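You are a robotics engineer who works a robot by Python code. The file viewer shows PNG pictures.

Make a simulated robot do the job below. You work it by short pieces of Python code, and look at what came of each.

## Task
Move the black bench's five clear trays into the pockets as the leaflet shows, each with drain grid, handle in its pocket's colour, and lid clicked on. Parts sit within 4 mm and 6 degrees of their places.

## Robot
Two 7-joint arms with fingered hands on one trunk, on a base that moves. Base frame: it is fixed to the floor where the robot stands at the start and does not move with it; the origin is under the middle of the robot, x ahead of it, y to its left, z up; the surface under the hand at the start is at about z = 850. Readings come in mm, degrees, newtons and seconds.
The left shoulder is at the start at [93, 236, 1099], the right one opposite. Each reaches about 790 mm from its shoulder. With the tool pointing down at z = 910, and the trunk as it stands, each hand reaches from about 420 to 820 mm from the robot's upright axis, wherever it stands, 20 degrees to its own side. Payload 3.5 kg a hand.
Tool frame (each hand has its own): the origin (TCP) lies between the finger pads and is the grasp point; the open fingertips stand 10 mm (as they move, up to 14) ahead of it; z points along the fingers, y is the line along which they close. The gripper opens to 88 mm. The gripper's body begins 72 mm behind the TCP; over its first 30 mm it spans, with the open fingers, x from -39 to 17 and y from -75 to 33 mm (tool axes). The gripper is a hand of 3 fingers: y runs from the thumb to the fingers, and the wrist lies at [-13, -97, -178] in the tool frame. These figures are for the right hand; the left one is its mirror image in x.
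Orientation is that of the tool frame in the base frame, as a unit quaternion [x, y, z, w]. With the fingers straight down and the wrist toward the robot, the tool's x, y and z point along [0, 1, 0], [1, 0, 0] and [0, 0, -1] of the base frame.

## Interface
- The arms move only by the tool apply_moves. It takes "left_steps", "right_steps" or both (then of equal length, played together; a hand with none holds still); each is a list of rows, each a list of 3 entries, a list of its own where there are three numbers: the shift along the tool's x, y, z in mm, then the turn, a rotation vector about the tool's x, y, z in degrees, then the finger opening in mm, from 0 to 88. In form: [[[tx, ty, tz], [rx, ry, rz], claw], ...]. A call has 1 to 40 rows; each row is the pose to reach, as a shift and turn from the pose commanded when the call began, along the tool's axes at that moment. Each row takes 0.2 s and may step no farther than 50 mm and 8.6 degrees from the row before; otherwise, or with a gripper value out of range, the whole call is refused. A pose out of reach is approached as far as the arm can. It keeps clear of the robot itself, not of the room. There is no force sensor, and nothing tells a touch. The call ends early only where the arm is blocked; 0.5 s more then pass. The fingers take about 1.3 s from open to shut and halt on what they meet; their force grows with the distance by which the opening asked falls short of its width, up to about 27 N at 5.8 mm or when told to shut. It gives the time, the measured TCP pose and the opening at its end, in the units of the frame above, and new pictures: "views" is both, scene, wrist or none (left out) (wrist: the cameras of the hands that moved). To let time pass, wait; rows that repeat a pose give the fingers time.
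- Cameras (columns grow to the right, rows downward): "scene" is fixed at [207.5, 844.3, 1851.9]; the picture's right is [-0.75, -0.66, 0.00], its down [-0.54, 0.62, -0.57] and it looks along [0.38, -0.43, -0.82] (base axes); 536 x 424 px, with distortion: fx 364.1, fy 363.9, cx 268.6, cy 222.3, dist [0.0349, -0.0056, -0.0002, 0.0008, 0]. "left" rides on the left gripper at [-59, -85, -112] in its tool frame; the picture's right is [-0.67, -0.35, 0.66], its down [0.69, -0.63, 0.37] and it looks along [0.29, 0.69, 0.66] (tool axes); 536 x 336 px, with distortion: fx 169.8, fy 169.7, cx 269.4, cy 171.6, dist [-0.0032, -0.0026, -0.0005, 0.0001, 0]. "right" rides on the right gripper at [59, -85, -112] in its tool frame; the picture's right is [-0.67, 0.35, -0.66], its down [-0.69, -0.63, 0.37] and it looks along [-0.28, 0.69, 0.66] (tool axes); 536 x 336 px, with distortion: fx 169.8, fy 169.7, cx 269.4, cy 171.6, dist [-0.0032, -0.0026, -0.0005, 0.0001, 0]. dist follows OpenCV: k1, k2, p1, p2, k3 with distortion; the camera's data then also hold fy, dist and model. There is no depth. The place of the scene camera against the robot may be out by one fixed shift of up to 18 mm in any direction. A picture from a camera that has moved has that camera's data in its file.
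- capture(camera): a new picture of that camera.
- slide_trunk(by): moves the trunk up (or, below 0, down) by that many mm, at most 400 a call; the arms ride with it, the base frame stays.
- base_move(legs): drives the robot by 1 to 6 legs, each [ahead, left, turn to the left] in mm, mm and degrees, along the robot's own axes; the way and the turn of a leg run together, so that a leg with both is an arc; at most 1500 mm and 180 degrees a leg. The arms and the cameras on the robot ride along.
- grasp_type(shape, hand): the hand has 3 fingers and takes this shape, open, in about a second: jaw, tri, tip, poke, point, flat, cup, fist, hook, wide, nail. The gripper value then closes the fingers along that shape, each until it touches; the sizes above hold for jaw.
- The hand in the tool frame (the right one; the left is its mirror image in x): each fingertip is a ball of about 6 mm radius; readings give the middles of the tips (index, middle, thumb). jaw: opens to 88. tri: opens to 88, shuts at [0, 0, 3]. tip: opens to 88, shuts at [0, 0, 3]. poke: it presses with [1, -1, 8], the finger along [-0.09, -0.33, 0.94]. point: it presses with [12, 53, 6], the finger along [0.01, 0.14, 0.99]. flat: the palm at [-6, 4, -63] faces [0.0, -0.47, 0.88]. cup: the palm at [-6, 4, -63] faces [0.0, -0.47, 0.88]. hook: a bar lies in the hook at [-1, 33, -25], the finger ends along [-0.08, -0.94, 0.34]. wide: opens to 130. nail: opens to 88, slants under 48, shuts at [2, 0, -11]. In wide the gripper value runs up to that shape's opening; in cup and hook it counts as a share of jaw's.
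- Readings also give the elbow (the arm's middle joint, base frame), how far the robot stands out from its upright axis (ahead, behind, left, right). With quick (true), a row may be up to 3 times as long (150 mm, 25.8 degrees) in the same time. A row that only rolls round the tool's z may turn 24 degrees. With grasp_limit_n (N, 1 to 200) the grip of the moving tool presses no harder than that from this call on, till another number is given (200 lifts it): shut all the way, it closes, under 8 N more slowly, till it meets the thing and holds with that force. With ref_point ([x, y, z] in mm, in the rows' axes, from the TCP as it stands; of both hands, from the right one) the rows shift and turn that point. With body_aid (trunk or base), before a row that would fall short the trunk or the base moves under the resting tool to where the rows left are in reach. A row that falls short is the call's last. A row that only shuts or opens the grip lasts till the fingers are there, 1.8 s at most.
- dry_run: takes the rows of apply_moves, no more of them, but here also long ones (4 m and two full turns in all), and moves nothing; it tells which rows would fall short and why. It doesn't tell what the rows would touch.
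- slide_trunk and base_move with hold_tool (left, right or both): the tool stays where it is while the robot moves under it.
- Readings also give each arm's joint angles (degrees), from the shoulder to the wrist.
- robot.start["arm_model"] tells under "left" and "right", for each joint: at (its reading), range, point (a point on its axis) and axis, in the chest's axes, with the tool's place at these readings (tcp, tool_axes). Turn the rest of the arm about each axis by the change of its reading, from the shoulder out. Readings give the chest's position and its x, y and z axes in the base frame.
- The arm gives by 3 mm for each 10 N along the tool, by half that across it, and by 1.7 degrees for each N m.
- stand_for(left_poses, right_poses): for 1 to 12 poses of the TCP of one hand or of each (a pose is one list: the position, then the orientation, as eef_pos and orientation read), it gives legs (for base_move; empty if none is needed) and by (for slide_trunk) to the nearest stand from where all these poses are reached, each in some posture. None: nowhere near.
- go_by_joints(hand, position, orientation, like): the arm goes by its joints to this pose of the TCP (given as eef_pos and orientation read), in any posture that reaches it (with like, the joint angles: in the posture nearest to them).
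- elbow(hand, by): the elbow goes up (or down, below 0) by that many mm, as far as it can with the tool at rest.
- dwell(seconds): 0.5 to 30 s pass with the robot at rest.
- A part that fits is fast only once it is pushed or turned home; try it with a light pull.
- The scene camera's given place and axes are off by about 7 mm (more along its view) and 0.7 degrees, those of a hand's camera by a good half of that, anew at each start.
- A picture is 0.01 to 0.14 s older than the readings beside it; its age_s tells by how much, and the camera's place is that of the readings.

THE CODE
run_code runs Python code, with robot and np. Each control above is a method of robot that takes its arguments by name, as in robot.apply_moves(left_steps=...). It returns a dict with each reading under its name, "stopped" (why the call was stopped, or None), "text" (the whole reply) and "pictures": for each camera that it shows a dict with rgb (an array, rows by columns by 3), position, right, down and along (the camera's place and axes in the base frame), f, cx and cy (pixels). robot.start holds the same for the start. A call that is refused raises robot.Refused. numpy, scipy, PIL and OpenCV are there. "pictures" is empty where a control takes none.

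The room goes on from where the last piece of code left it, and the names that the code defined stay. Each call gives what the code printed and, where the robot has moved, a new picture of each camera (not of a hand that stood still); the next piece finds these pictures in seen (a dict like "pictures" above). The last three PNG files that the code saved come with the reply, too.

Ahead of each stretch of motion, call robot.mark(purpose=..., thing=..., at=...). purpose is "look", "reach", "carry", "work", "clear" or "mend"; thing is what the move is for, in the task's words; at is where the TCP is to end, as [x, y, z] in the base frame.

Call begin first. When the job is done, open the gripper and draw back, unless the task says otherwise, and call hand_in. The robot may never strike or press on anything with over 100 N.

Request:
begin()

```text
The code runs in /workdir/runs/start0.
clock: 0.0
left_eef_pos: [514.2, 223.6, 1089.0]
left_orientation: [0.707, 0.707, -0.001, 0.0]
left_finger_gap: 87.7
left_shape: jaw
left_fingertips: [[-4.9, 48.5, 2.8], [8.7, 49.9, 2.8], [-0.3, -50.2, 1.2]]
left_joint angles: [80.4, 68.1, -27.8, 115.6, 118.1, -130.0, 102.7]
left_elbow: [303.2, 451.7, 1114.1]
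right_eef_pos: [534.1, -185.8, 1165.3]
right_orientation: [0.707, 0.707, -0.001, 0.0]
right_finger_gap: 87.3
right_shape: jaw
right_fingertips: [[4.4, 48.9, 2.6], [-8.4, 49.5, 3.5], [-0.6, -50.2, 1.5]]
right_joint angles: [122.1, 73.4, -71.8, 102.4, -124.5, 105.5, -155.8]
right_elbow: [284.7, -425.0, 1251.6]
trunk travel left (down, up): [-175.0, 280.0]
robot x, y, heading: [1.7, 0.3, 0.2]
stands out: [598.0, 230.0, 528.0, 489.0]
chest position: [36.6, 0.6, 1093.9]
chest axes: [[0.978, 0.0, -0.2086], [0.0, 1.0, -0.0002], [0.2086, 0.0002, 0.978]]
at 0 s; pictures: scene, right, left
```

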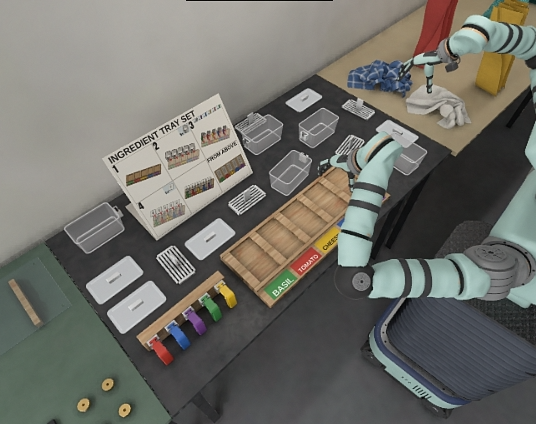

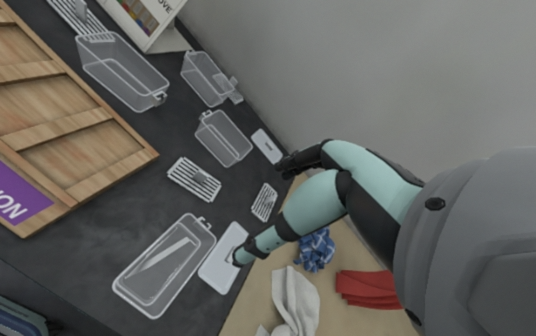

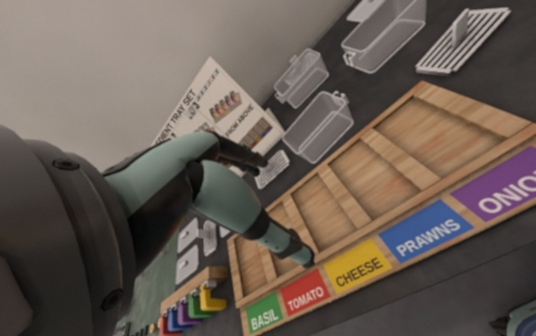

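```python
import cv2, os
from PIL import Image
print(os.getcwd())
S=robot.start
print(S.keys())
for k,v in S['pictures'].items():
    print(k,{a:(b if a!='rgb' else b.shape) for a,b in v.items()})
print(S['arm_model'])
def save(img,name,box=None,s=3):
    if box is not None:
        x0,y0,x1,y1=box; img=img[y0:y1,x0:x1]
    im=cv2.resize(img,None,fx=s,fy=s,interpolation=cv2.INTER_CUBIC)
    Image.fromarray(im).save(name)
sc=S['pictures']['scene']['rgb']
save(sc,'a.png',(90,80,270,250),6)
save(sc,'b.png',(30,170,290,390),5)
save(sc,'c.png',(210,60,460,310),5)
```

```text
/workdir/runs/start0
dict_keys(['stopped', 'text', 'clock', 'left_eef_pos', 'left_orientation', 'left_finger_gap', 'left_shape', 'left_fingertips', 'left_joint angles', 'left_elbow', 'right_eef_pos', 'right_orientation', 'right_finger_gap', 'right_shape', 'right_fingertips', 'right_joint angles', 'right_elbow', 'trunk travel left (down, up)', 'robot x, y, heading', 'stands out', 'chest position', 'chest axes', 'pictures', 'arm_model'])
scene {'position': array([ 207.5,  844.3, 1851.9]), 'right': array([-0.7509, -0.6604,  0.    ]), 'down': array([-0.5421,  0.6163, -0.5712]), 'along': array([ 0.3773, -0.429 , -0.8208]), 'f': 364.1, 'cx': 268.6, 'cy': 222.3, 'fy': 363.9, 'dist': array([ 0.0349, -0.0056, -0.0002,  0.0008,  0.    ]), 'model': 'radial', 'age_s': 0.102, 'rgb': (424, 536, 3)}
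right {'position': array([ 449.8, -127.4, 1277.7]), 'right': array([ 0.3494, -0.6702,  0.6548]), 'down': array([-0.6304, -0.6852, -0.3649]), 'along': array([ 0.6932, -0.2853, -0.6619]), 'f': 169.8, 'cx': 269.4, 'cy': 171.6, 'fy': 169.7, 'dist': array([-0.0032, -0.0026, -0.0005,  0.0001,  0.    ]), 'model': 'radial', 'age_s': 0.043, 'rgb': (336, 536, 3)}
left {'position': array([ 428.8,  164.8, 1202. ]), 'right': array([-0.35  , -0.6706, -0.6541]), 'down': array([-0.6292,  0.6856, -0.3661]), 'along': array([ 0.694 ,  0.2834, -0.6618]), 'f': 169.8, 'cx': 269.4, 'cy': 171.6, 'fy': 169.7, 'dist': array([-0.0032, -0.0026, -0.0005,  0.0001,  0.    ]), 'model': 'radial', 'age_s': 0.041, 'rgb': (336, 536, 3)}
{'left': {'at': [80.41, 68.06, -27.77, 115.65, 118.05, -129.99, 102.72], 'range': [[-66.0, 170.0], [-23.0, 147.0], [-147.0, 147.0], [2.0, 144.0], [-164.0, 164.0], [-164.0, 164.0], [-172.0, 172.0]], 'point': [[35.7, 172.8, 0.6], [55.2, 235.3, 16.5], [111.4, 305.1, 28.4], [256.9, 452.8, 76.0], [296.1, 392.8, 139.9], [331.6, 236.6, 249.9], [373.3, 236.6, 214.0]], 'axis': [[0.0011, -0.9553, -0.2957], [0.1631, -0.2915, 0.9426], [-0.6217, -0.7722, -0.1313], [0.6019, -0.3638, -0.7109], [-0.1827, 0.8039, -0.5661], [-0.9306, 0.1906, -0.3126], [-0.757, -0.0002, 0.6534]], 'slides': [False, False, False, False, False, False, False], 'tcp': [463.9, 223.9, 96.6], 'tool_axes': [[-0.0002, 1.0, 0.0001], [0.9774, 0.0001, 0.2113], [0.2113, 0.0001, -0.9774]]}, 'right': {'at': [122.12, 73.36, -71.82, 102.4, -124.46, 105.5, -155.82], 'range': [[-66.0, 170.0], [-23.0, 147.0], [-147.0, 147.0], [2.0, 144.0], [-164.0, 164.0], [-164.0, 164.0], [-172.0, 172.0]], 'point': [[35.7, -173.2, 0.5], [52.4, -231.6, 29.7], [94.9, -295.4, 77.6], [208.3, -423.8, 203.7], [260.1, -362.3, 256.0], [335.6, -198.5, 328.6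], [377.2, -198.5, 292.6]], 'axis': [[-0.0011, -0.9554, 0.2954], [0.5348, -0.2501, -0.8071], [0.4695, -0.7063, 0.5299], [-0.7273, 0.031, 0.6857], [0.3882, 0.8424, 0.3737], [0.1464, 0.7902, -0.5951], [0.7566, 0.0004, -0.6539]], 'slides': [False, False, False, False, False, False, False], 'tcp': [467.8, -185.8, 175.2], 'tool_axes': [[-0.0002, 1.0, 0.0004], [0.9776, 0.0001, 0.2107], [0.2107, 0.0004, -0.9776]]}}
at 0 s; pictures: a.png, b.png, c.png
```

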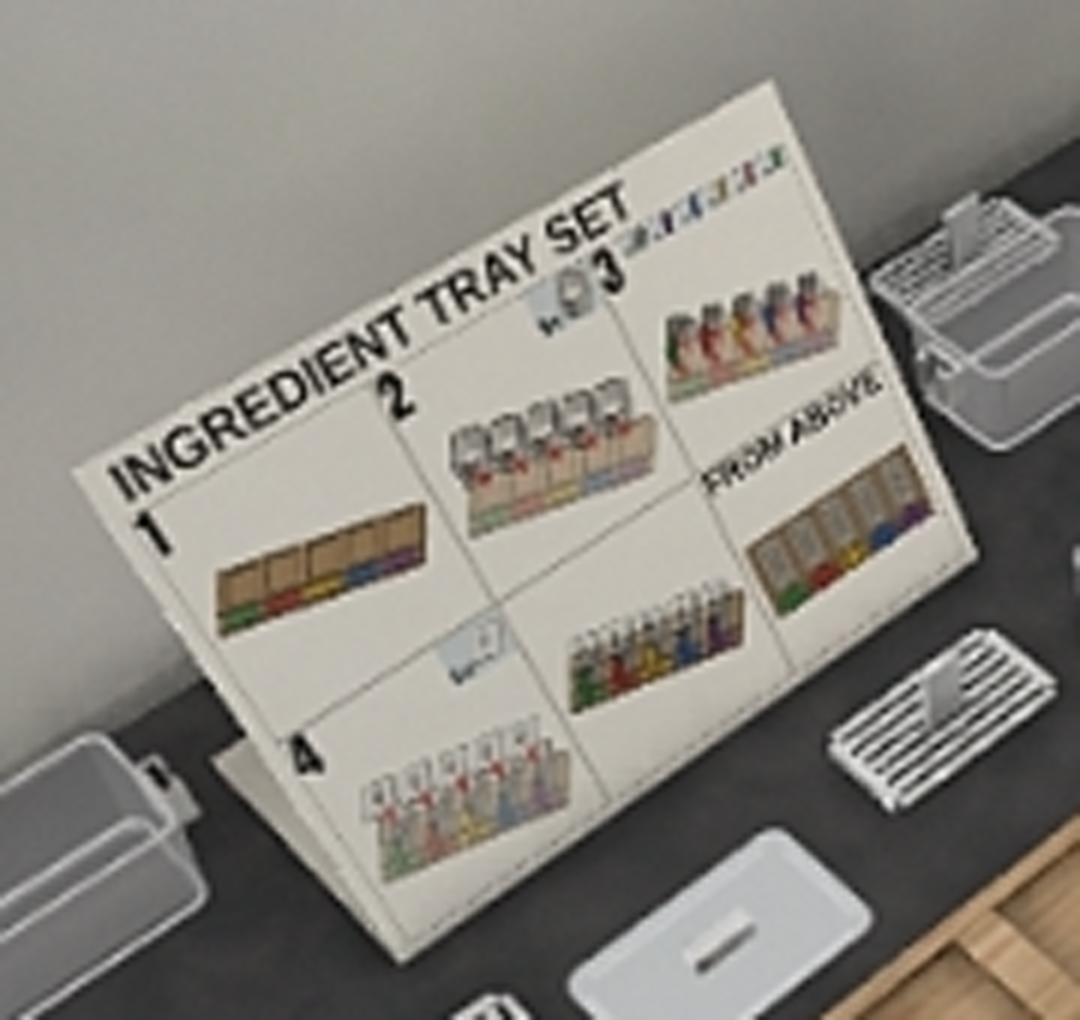

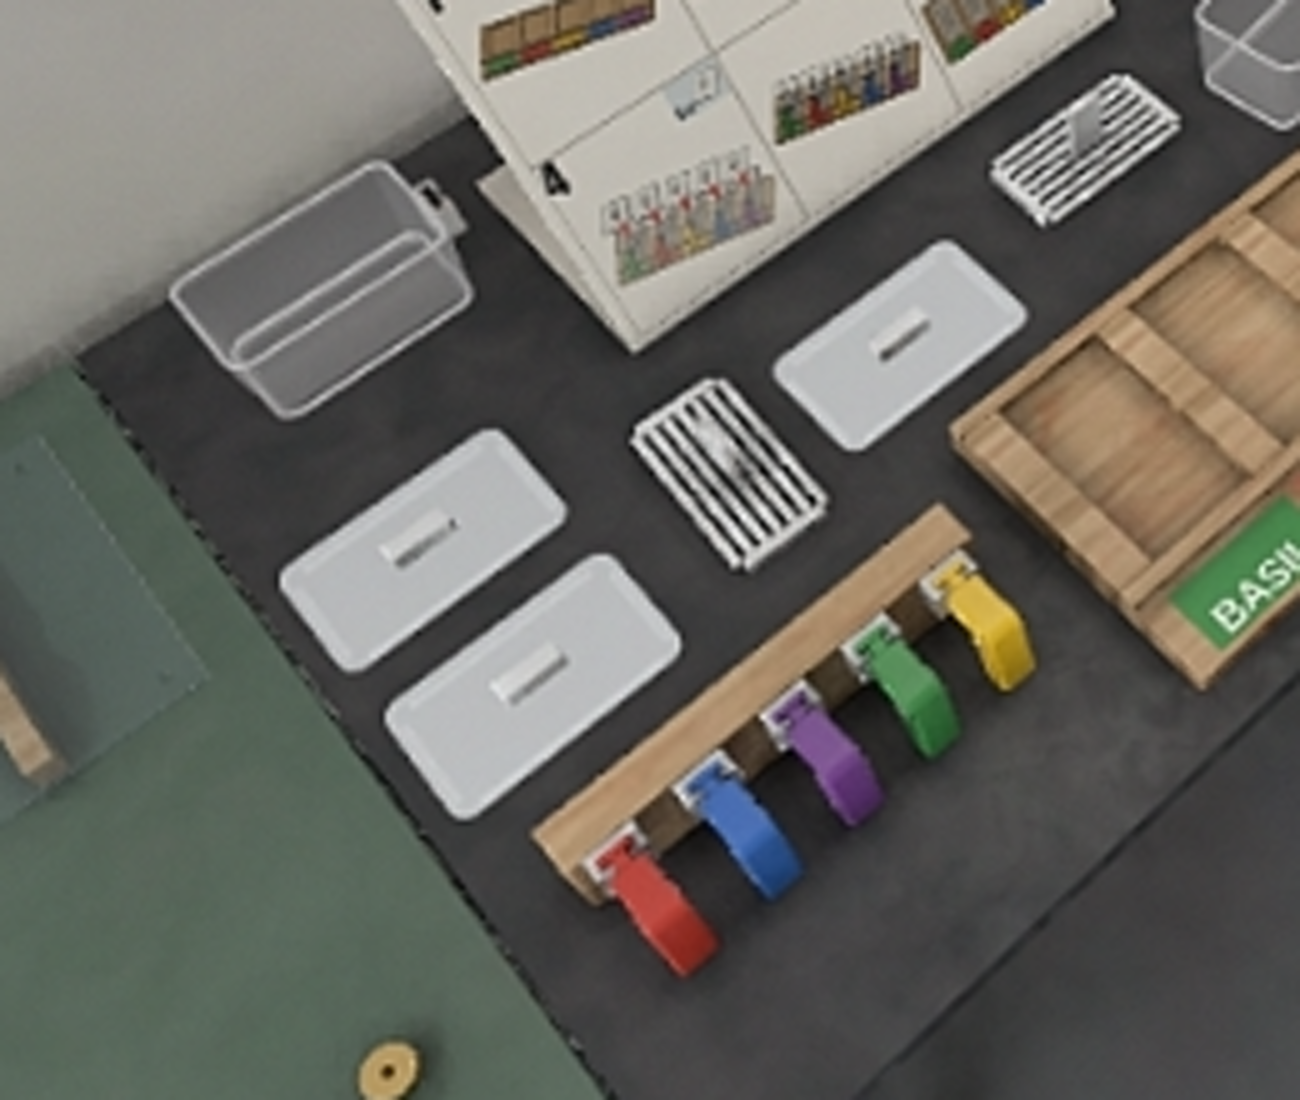

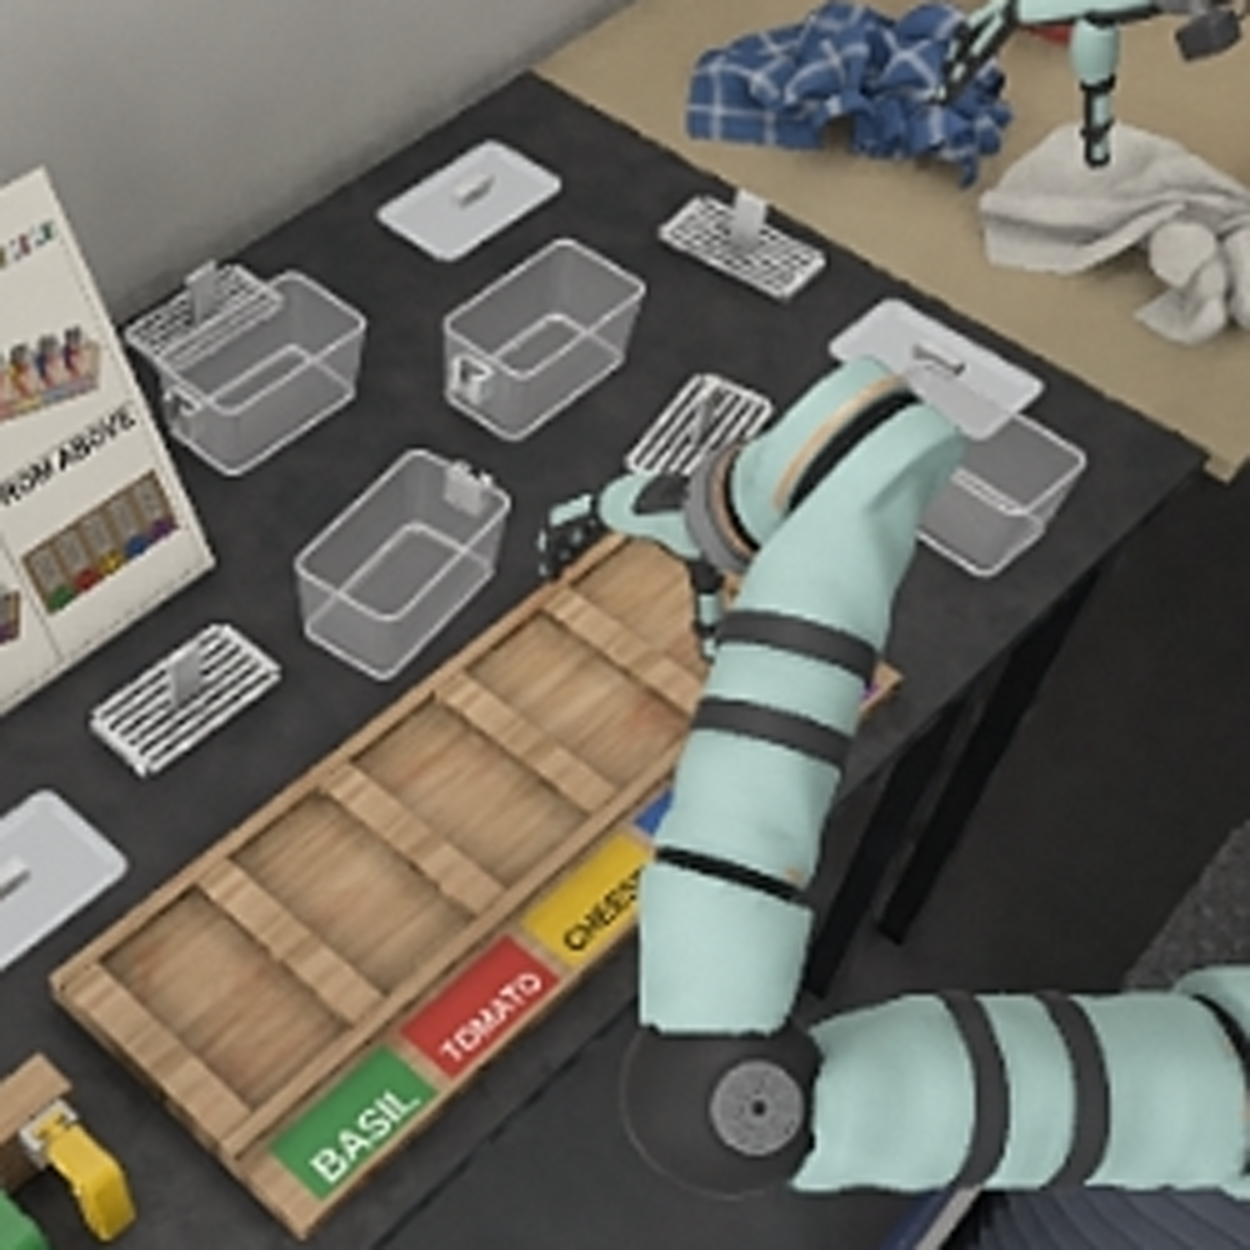

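```python
from scipy.spatial.transform import Rotation as Rot, Slerp
def camR(c):
    R=np.array([c['right'],c['down'],c['along']],float)
    u,s,vt=np.linalg.svd(R); return u@vt
def proj(c,P):
    P=np.asarray(P,float); sh=P.shape[:-1]; P=P.reshape(-1,3)
    Q=(P-np.asarray(c['position']))@camR(c).T
    z=np.maximum(Q[:,2],1e-3)
    x=Q[:,0]/z;y=Q[:,1]/z
    k1,k2,p1,p2,k3=c['dist']; r2=np.minimum(x*x+y*y,5.0)
    d=1+k1*r2+k2*r2**2+k3*r2**3
    xd=x*d+2*p1*x*y+p2*(r2+2*x*x); yd=y*d+p1*(r2+2*y*y)+2*p2*x*y
    return np.stack([c['f']*xd+c['cx'],c['fy']*yd+c['cy']],-1).reshape(sh+(2,))
def ray(c,uv):
    uv=np.asarray(uv,float).reshape(-1,1,2)
    K=np.array([[c['f'],0,c['cx']],[0,c['fy'],c['cy']],[0,0,1]])
    n=cv2.undistortPointsIter(uv,K,np.asarray(c['dist'],float),None,None,(3,50,1e-9)).reshape(-1,2)
    d=np.c_[n,np.ones(len(n))]@camR(c)
    return d/np.linalg.norm(d,axis=1,keepdims=True)
def bp(c,uv,z):
    d=ray(c,uv); p=np.asarray(c['position'],float)
    r=p+d*((z-p[2])/d[:,2])[:,None]
    return r[0] if np.ndim(uv)==1 else r
def tri(obs):
    A=np.zeros((3,3));b=np.zeros(3)
    for c,uv in obs:
        d=ray(c,uv)[0];M=np.eye(3)-np.outer(d,d);A+=M;b+=M@np.asarray(c['position'])
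    P=np.linalg.solve(A,b)
    return P,[np.round(proj(c,P)-np.array(uv),1) for c,uv in obs]
def ortho(c,z,xr,yr,s=1.0,grid=50,name=None,gain=1.0):
    # picture: up = +x, left = +y
    xs=np.arange(xr[1],xr[0],-1/s); ys=np.arange(yr[1],yr[0],-1/s)
    X,Y=np.meshgrid(xs,ys,indexing='ij')
    uv=proj(c,np.stack([X,Y,np.full_like(X,z)],-1)).astype(np.float32)
    im=cv2.remap(c['rgb'],uv[...,0],uv[...,1],cv2.INTER_CUBIC)
    if gain!=1: im=np.clip(im*gain,0,255).astype(np.uint8)
    im=np.ascontiguousarray(im)
    if grid:
        ov=im.copy()
        for x in np.arange(np.ceil(xr[0]/grid)*grid,xr[1],grid):
            v=int(round((xr[1]-x)*s)); cv2.line(ov,(0,v),(im.shape[1],v),(0,255,255),1); cv2.putText(im,'%d'%x,(2,v-2),0,0.4,(255,255,0),1);cv2.putText(ov,'%d'%x,(2,v-2),0,0.4,(255,255,0),1)
        for y in np.arange(np.ceil(yr[0]/grid)*grid,yr[1],grid):
            u=int(round((yr[1]-y)*s)); cv2.line(ov,(u,0),(u,im.shape[0]),(0,255,255),1); cv2.putText(im,'%d'%y,(u+2,12),0,0.4,(255,255,0),1);cv2.putText(ov,'%d'%y,(u+2,12),0,0.4,(255,255,0),1)
        im=cv2.addWeighted(im,0.75,ov,0.25,0)
    if name: Image.fromarray(im).save(name)
    return im
P0=S['pictures']
ortho(P0['scene'],850,(300,1050),(-400,1000),1.1,50,'a.png')
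ortho(P0['right'],850,(300,1050),(-400,500),1.4,50,'b.png')
ortho(P0['left'],850,(300,1050),(-200,1000),1.2,50,'c.png')
```

```text
at 0 s; pictures: a.png, b.png, c.png
```

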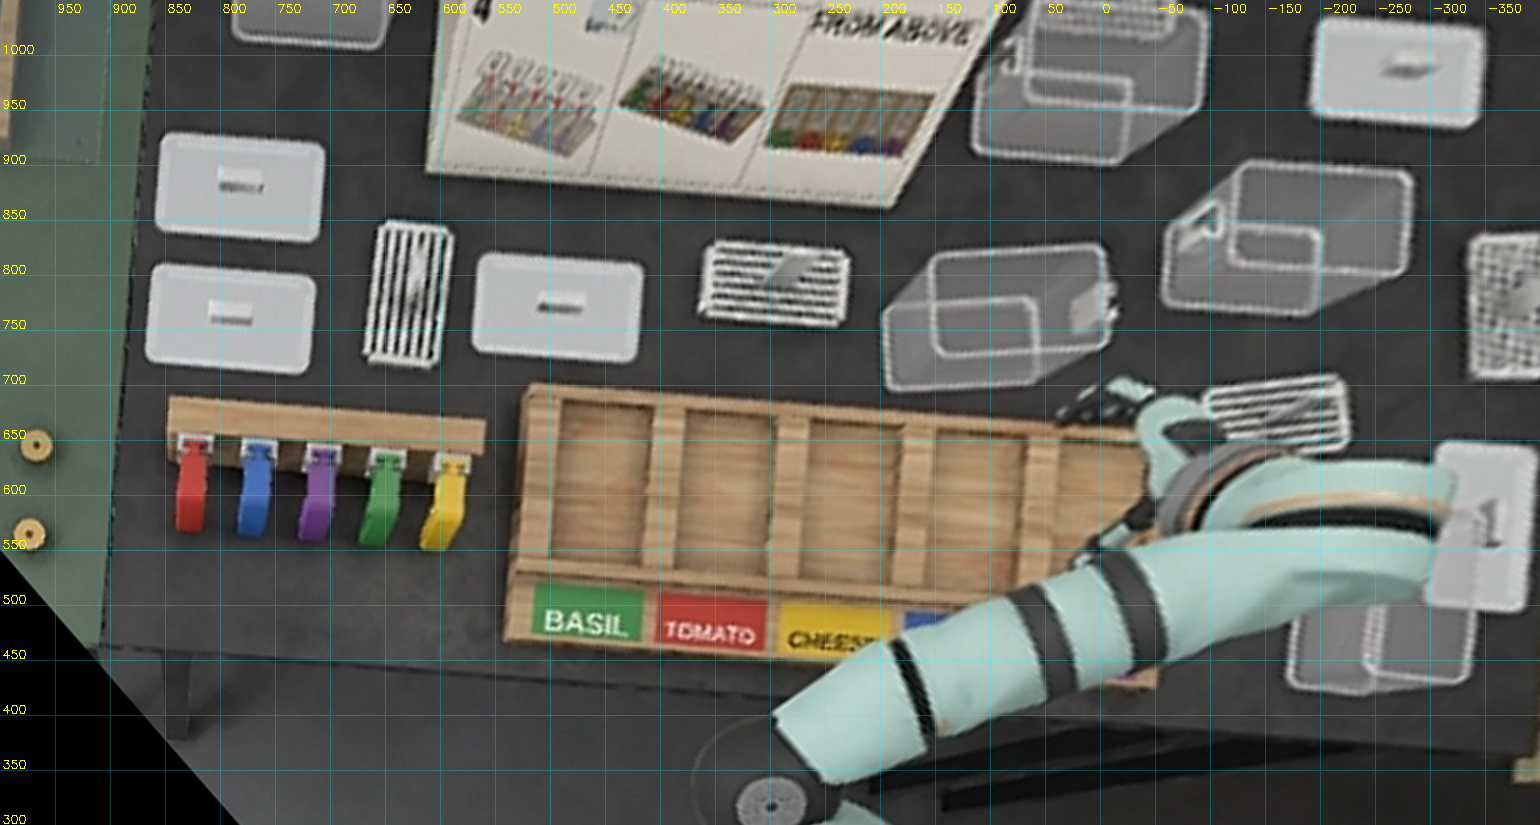

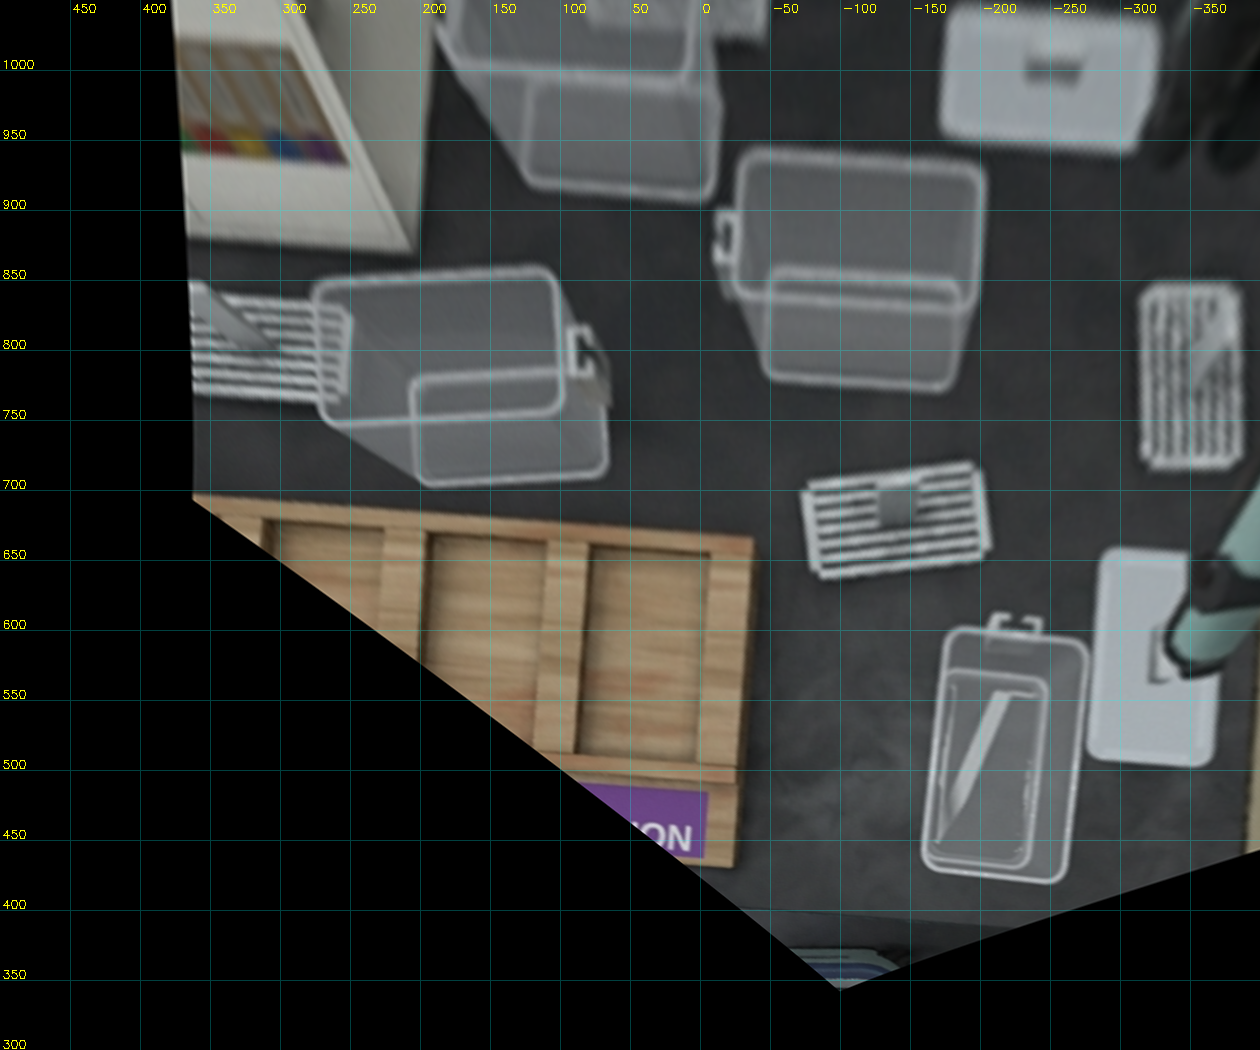

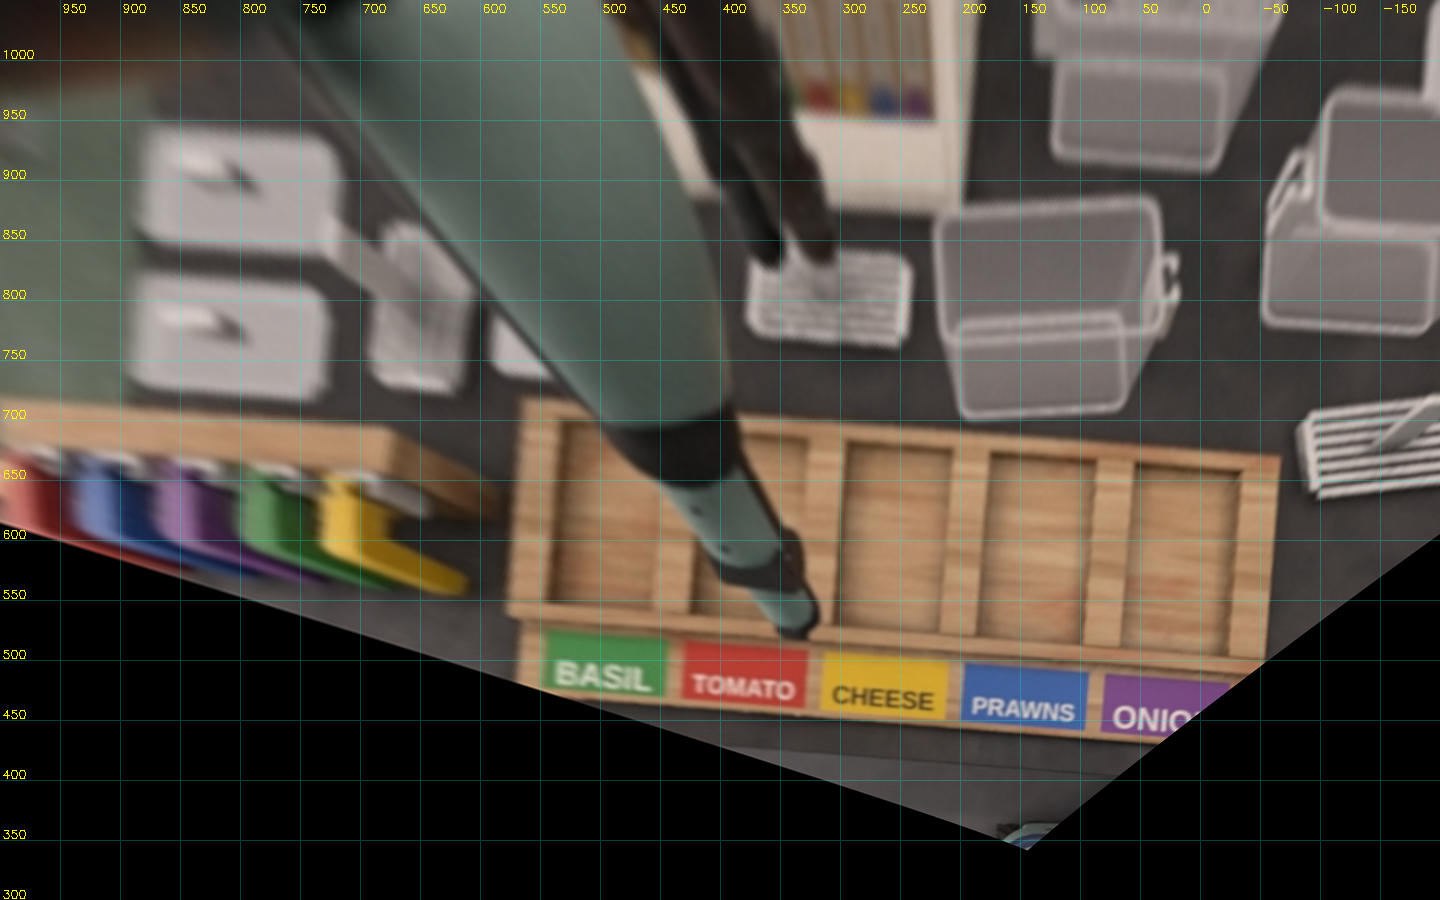

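```python
def cap(cam,n=1):
    ims=[]
    for i in range(n):
        r=robot.capture(camera=cam); c=r['pictures'][cam]; ims.append(c['rgb'].astype(float))
    c=dict(c); c['rgb']=np.clip(np.mean(ims,0)+.5,0,255).astype(np.uint8); c['sd']=np.std(ims,0).mean()
    return c
c0=cap('scene',6); print(c0['sd'])
r0=cap('right',4); l0=cap('left',4); print(r0['sd'],l0['sd'])
src=np.float32([[90+73/6,80+470/6],[90+772/6,80+80/6],[90+977/6,80+553/6],[90+402/6,80+965/6]])-0.5+1/12
H=cv2.getPerspectiveTransform(src,np.float32([[0,0],[1500,0],[1500,1050],[0,1050]]))
Image.fromarray(cv2.warpPerspective(c0['rgb'],H,(1500,1050),flags=cv2.INTER_LANCZOS4)).save('a.png')
save(r0['rgb'],'b.png',(30,0,320,336),4)
save(l0['rgb'],'c.png',(130,0,536,336),3.5)
print(robot.capture(camera='scene')['text'])
```

```text
0.6819881294732573
3.6725267887846083 3.315568319005009
taken
at 0 s; pictures: a.png, b.png, c.png
```

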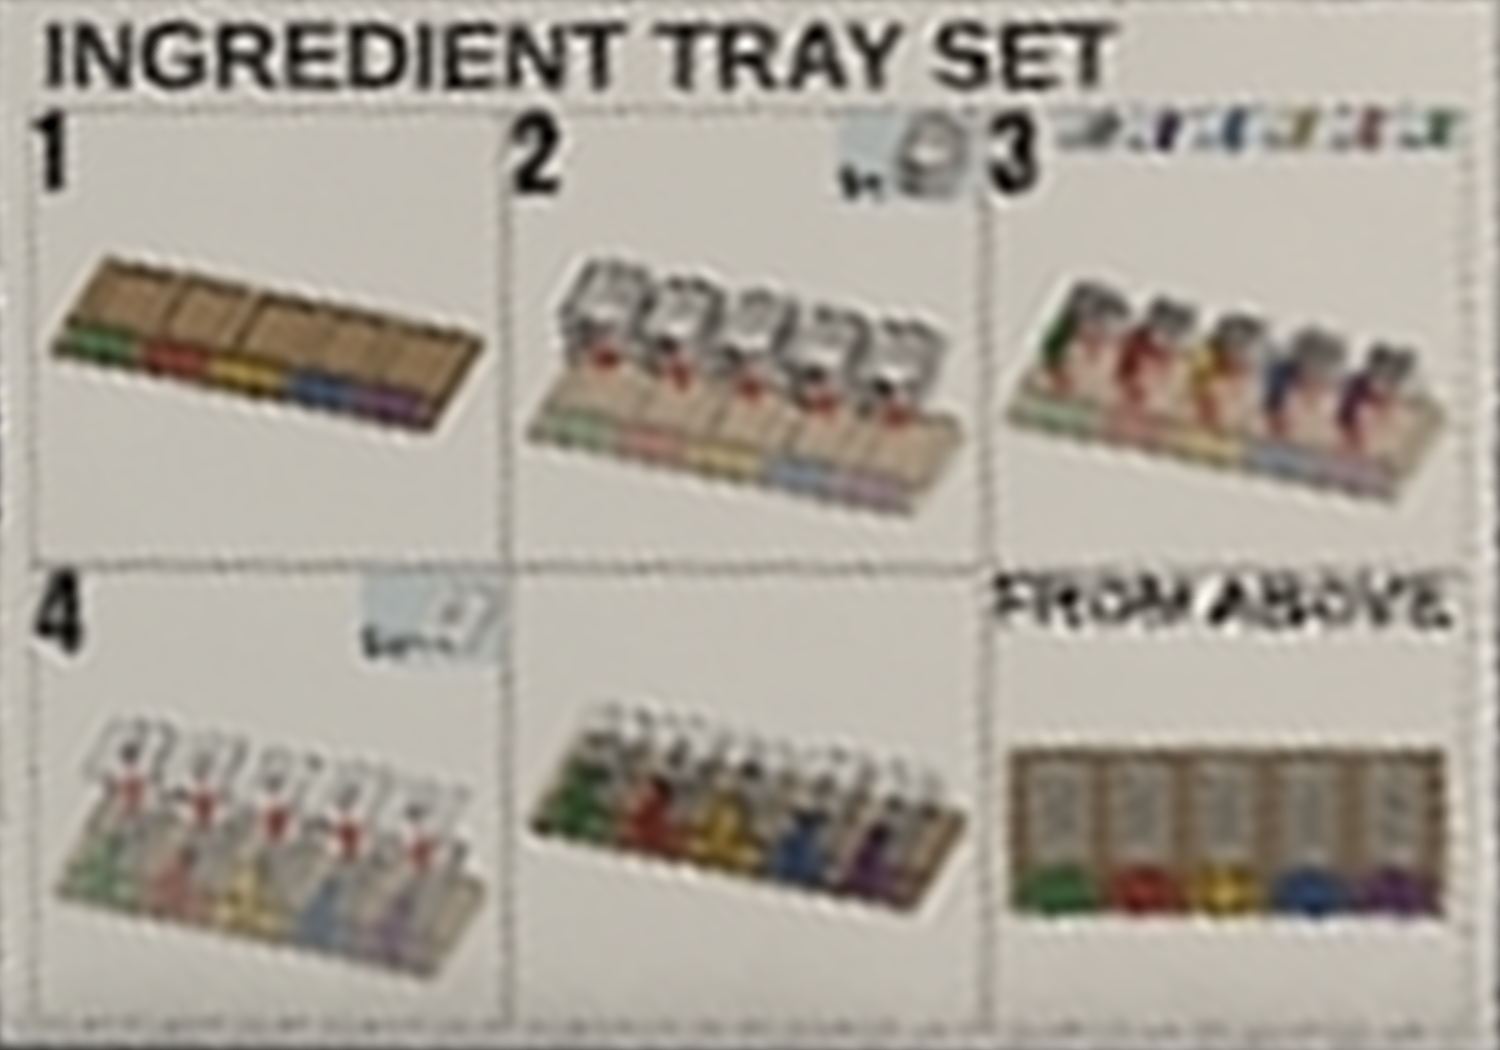

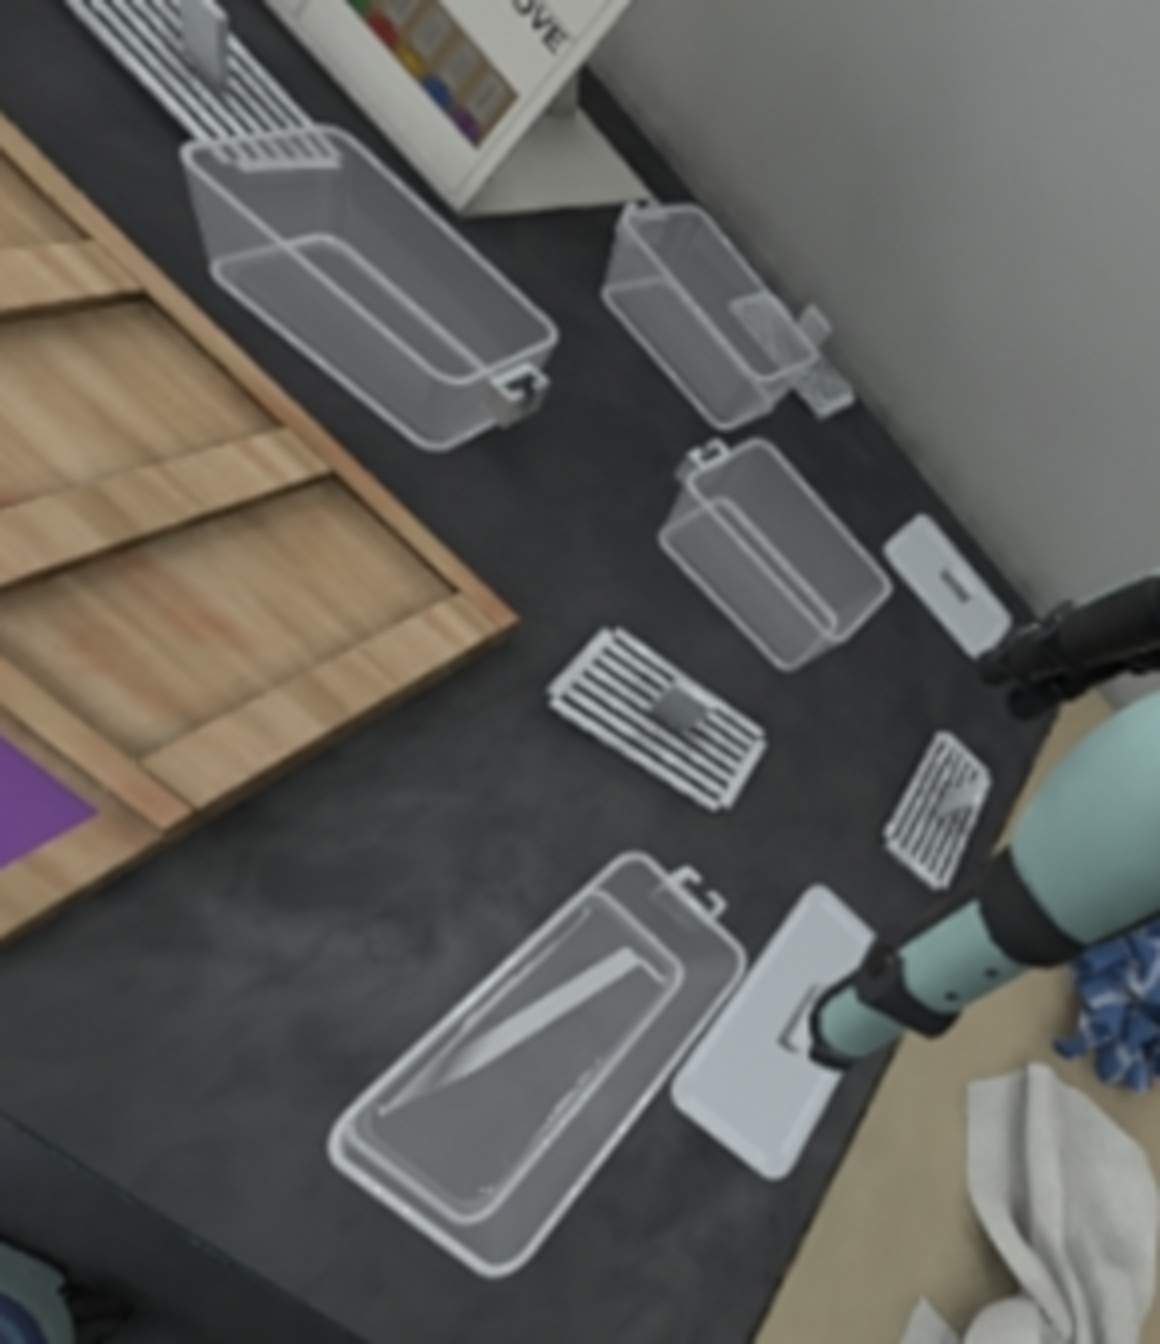

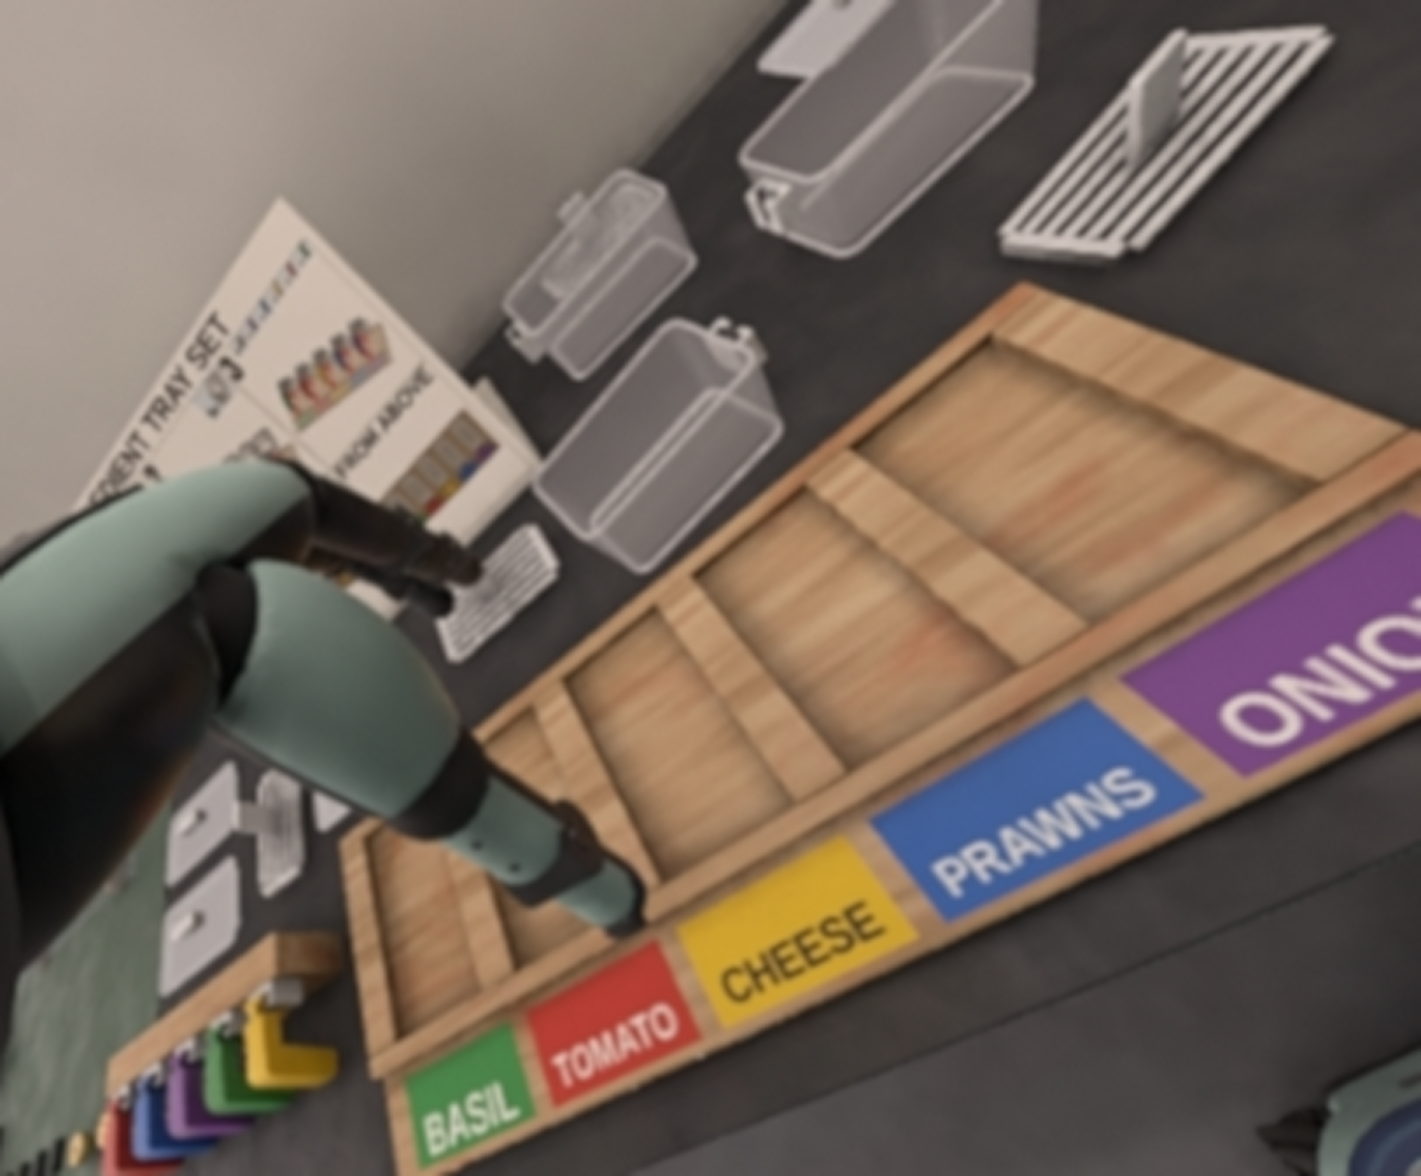

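```python
def Rz(a): return Rot.from_euler('z',a,degrees=True).as_matrix()
RD=np.array([[0,1,0],[1,0,0],[0,0,-1.]]).T
def Rtool(yaw,pitch=0,roll=0):
    # yaw: heading of the tool's y; pitch about tool x, roll about tool y
    return Rz(yaw)@RD@Rot.from_euler('xy',[pitch,roll],degrees=True).as_matrix()
def quat(R): return Rot.from_matrix(R).as_quat().tolist()
def pose(p,R): return list(map(float,p))+quat(R)
def sf(L=None,R=None):
    kw={}
    if L: kw['left_poses']=[pose(p,Rtool(a)) for p,a in L]
    if R: kw['right_poses']=[pose(p,Rtool(a)) for p,a in R]
    try:
        r=robot.stand_for(**kw); return r['text']
    except Exception as e: return str(e)
print(sf(L=[((1050,730,900),0)]))
print(sf(L=[((1050,730,900),0),((605,465,910),-94)]))
print(sf(L=[((745,135,900),0),((598,352,910),-94)]))
print(sf(R=[((950,55,900),0),((590,240,910),86)]))
print(sf(R=[((810,-115,900),0),((582,128,910),86)]))
print(sf(R=[((500,-205,900),-94),((574,15,910),86)]))
print(sf(R=[((1060,10,890),0)]))
def zoom(c,box,s,name=None,pts=None,tick=10,lines=None,gain=1):
    x0,y0,x1,y1=box; img=c['rgb']
    M=np.array([[s,0,-(x0-0.5)*s-0.5],[0,s,-(y0-0.5)*s-0.5]],float)
    im=cv2.warpAffine(img,M,(int((x1-x0)*s),int((y1-y0)*s)),flags=cv2.INTER_CUBIC)
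    if gain!=1: im=np.clip(im*float(gain),0,255).astype(np.uint8)
    T=lambda p:(np.asarray(p,float)@M[:,:2].T+M[:,2])
    if tick:
        for x in range(int(np.ceil(x0/tick))*tick,x1,tick):
            u=int(round(T([x,0])[0])); cv2.line(im,(u,0),(u,8),(255,255,0),1); cv2.putText(im,str(x),(u-10,20),0,0.35,(255,255,0),1)
            for y in range(int(np.ceil(y0/tick))*tick,y1,tick):
                v=int(round(T([0,y])[1])); cv2.circle(im,(u,v),1,(0,255,255),-1)
        for y in range(int(np.ceil(y0/tick))*tick,y1,tick):
            v=int(round(T([0,y])[1])); cv2.line(im,(0,v),(8,v),(255,255,0),1); cv2.putText(im,str(y),(10,v+4),0,0.35,(255,255,0),1)
    if lines is not None:
        for L in lines:
            cv2.polylines(im,[np.round(T(proj(c,L))*16).astype(np.int32)],False,(255,0,255),1,cv2.LINE_AA,4)
    if pts is not None:
        for p in pts:
            q=T(p); cv2.drawMarker(im,(int(round(q[0])),int(round(q[1]))),(255,0,0),cv2.MARKER_CROSS,9,1)
    if name: Image.fromarray(im).save(name)
    return im
zoom(c0,(210,150,400,315),7,'a.png');
zoom(l0,(220,70,536,336),4.5,'b.png');
zoom(r0,(0,0,250,336),4,'c.png');
```

```text
legs: [[300.0, 450.0, 0.0], [0.0, 0.0, -30.0]]
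by: 0.0
legs: [[375.0, 525.0, 0.0]]
by: 0.0
legs: [[75.0, 0.0, 0.0]]
by: -100.0
legs: [[300.0, 150.0, 0.0]]
by: 0.0
legs: [[150.0, 75.0, 0.0]]
by: 0.0
legs: []
by: -100.0
legs: [[300.0, 150.0, 0.0], [0.0, 0.0, 30.0]]
by: 0.0
at 0 s; pictures: scene, a.png, b.png, c.png
```

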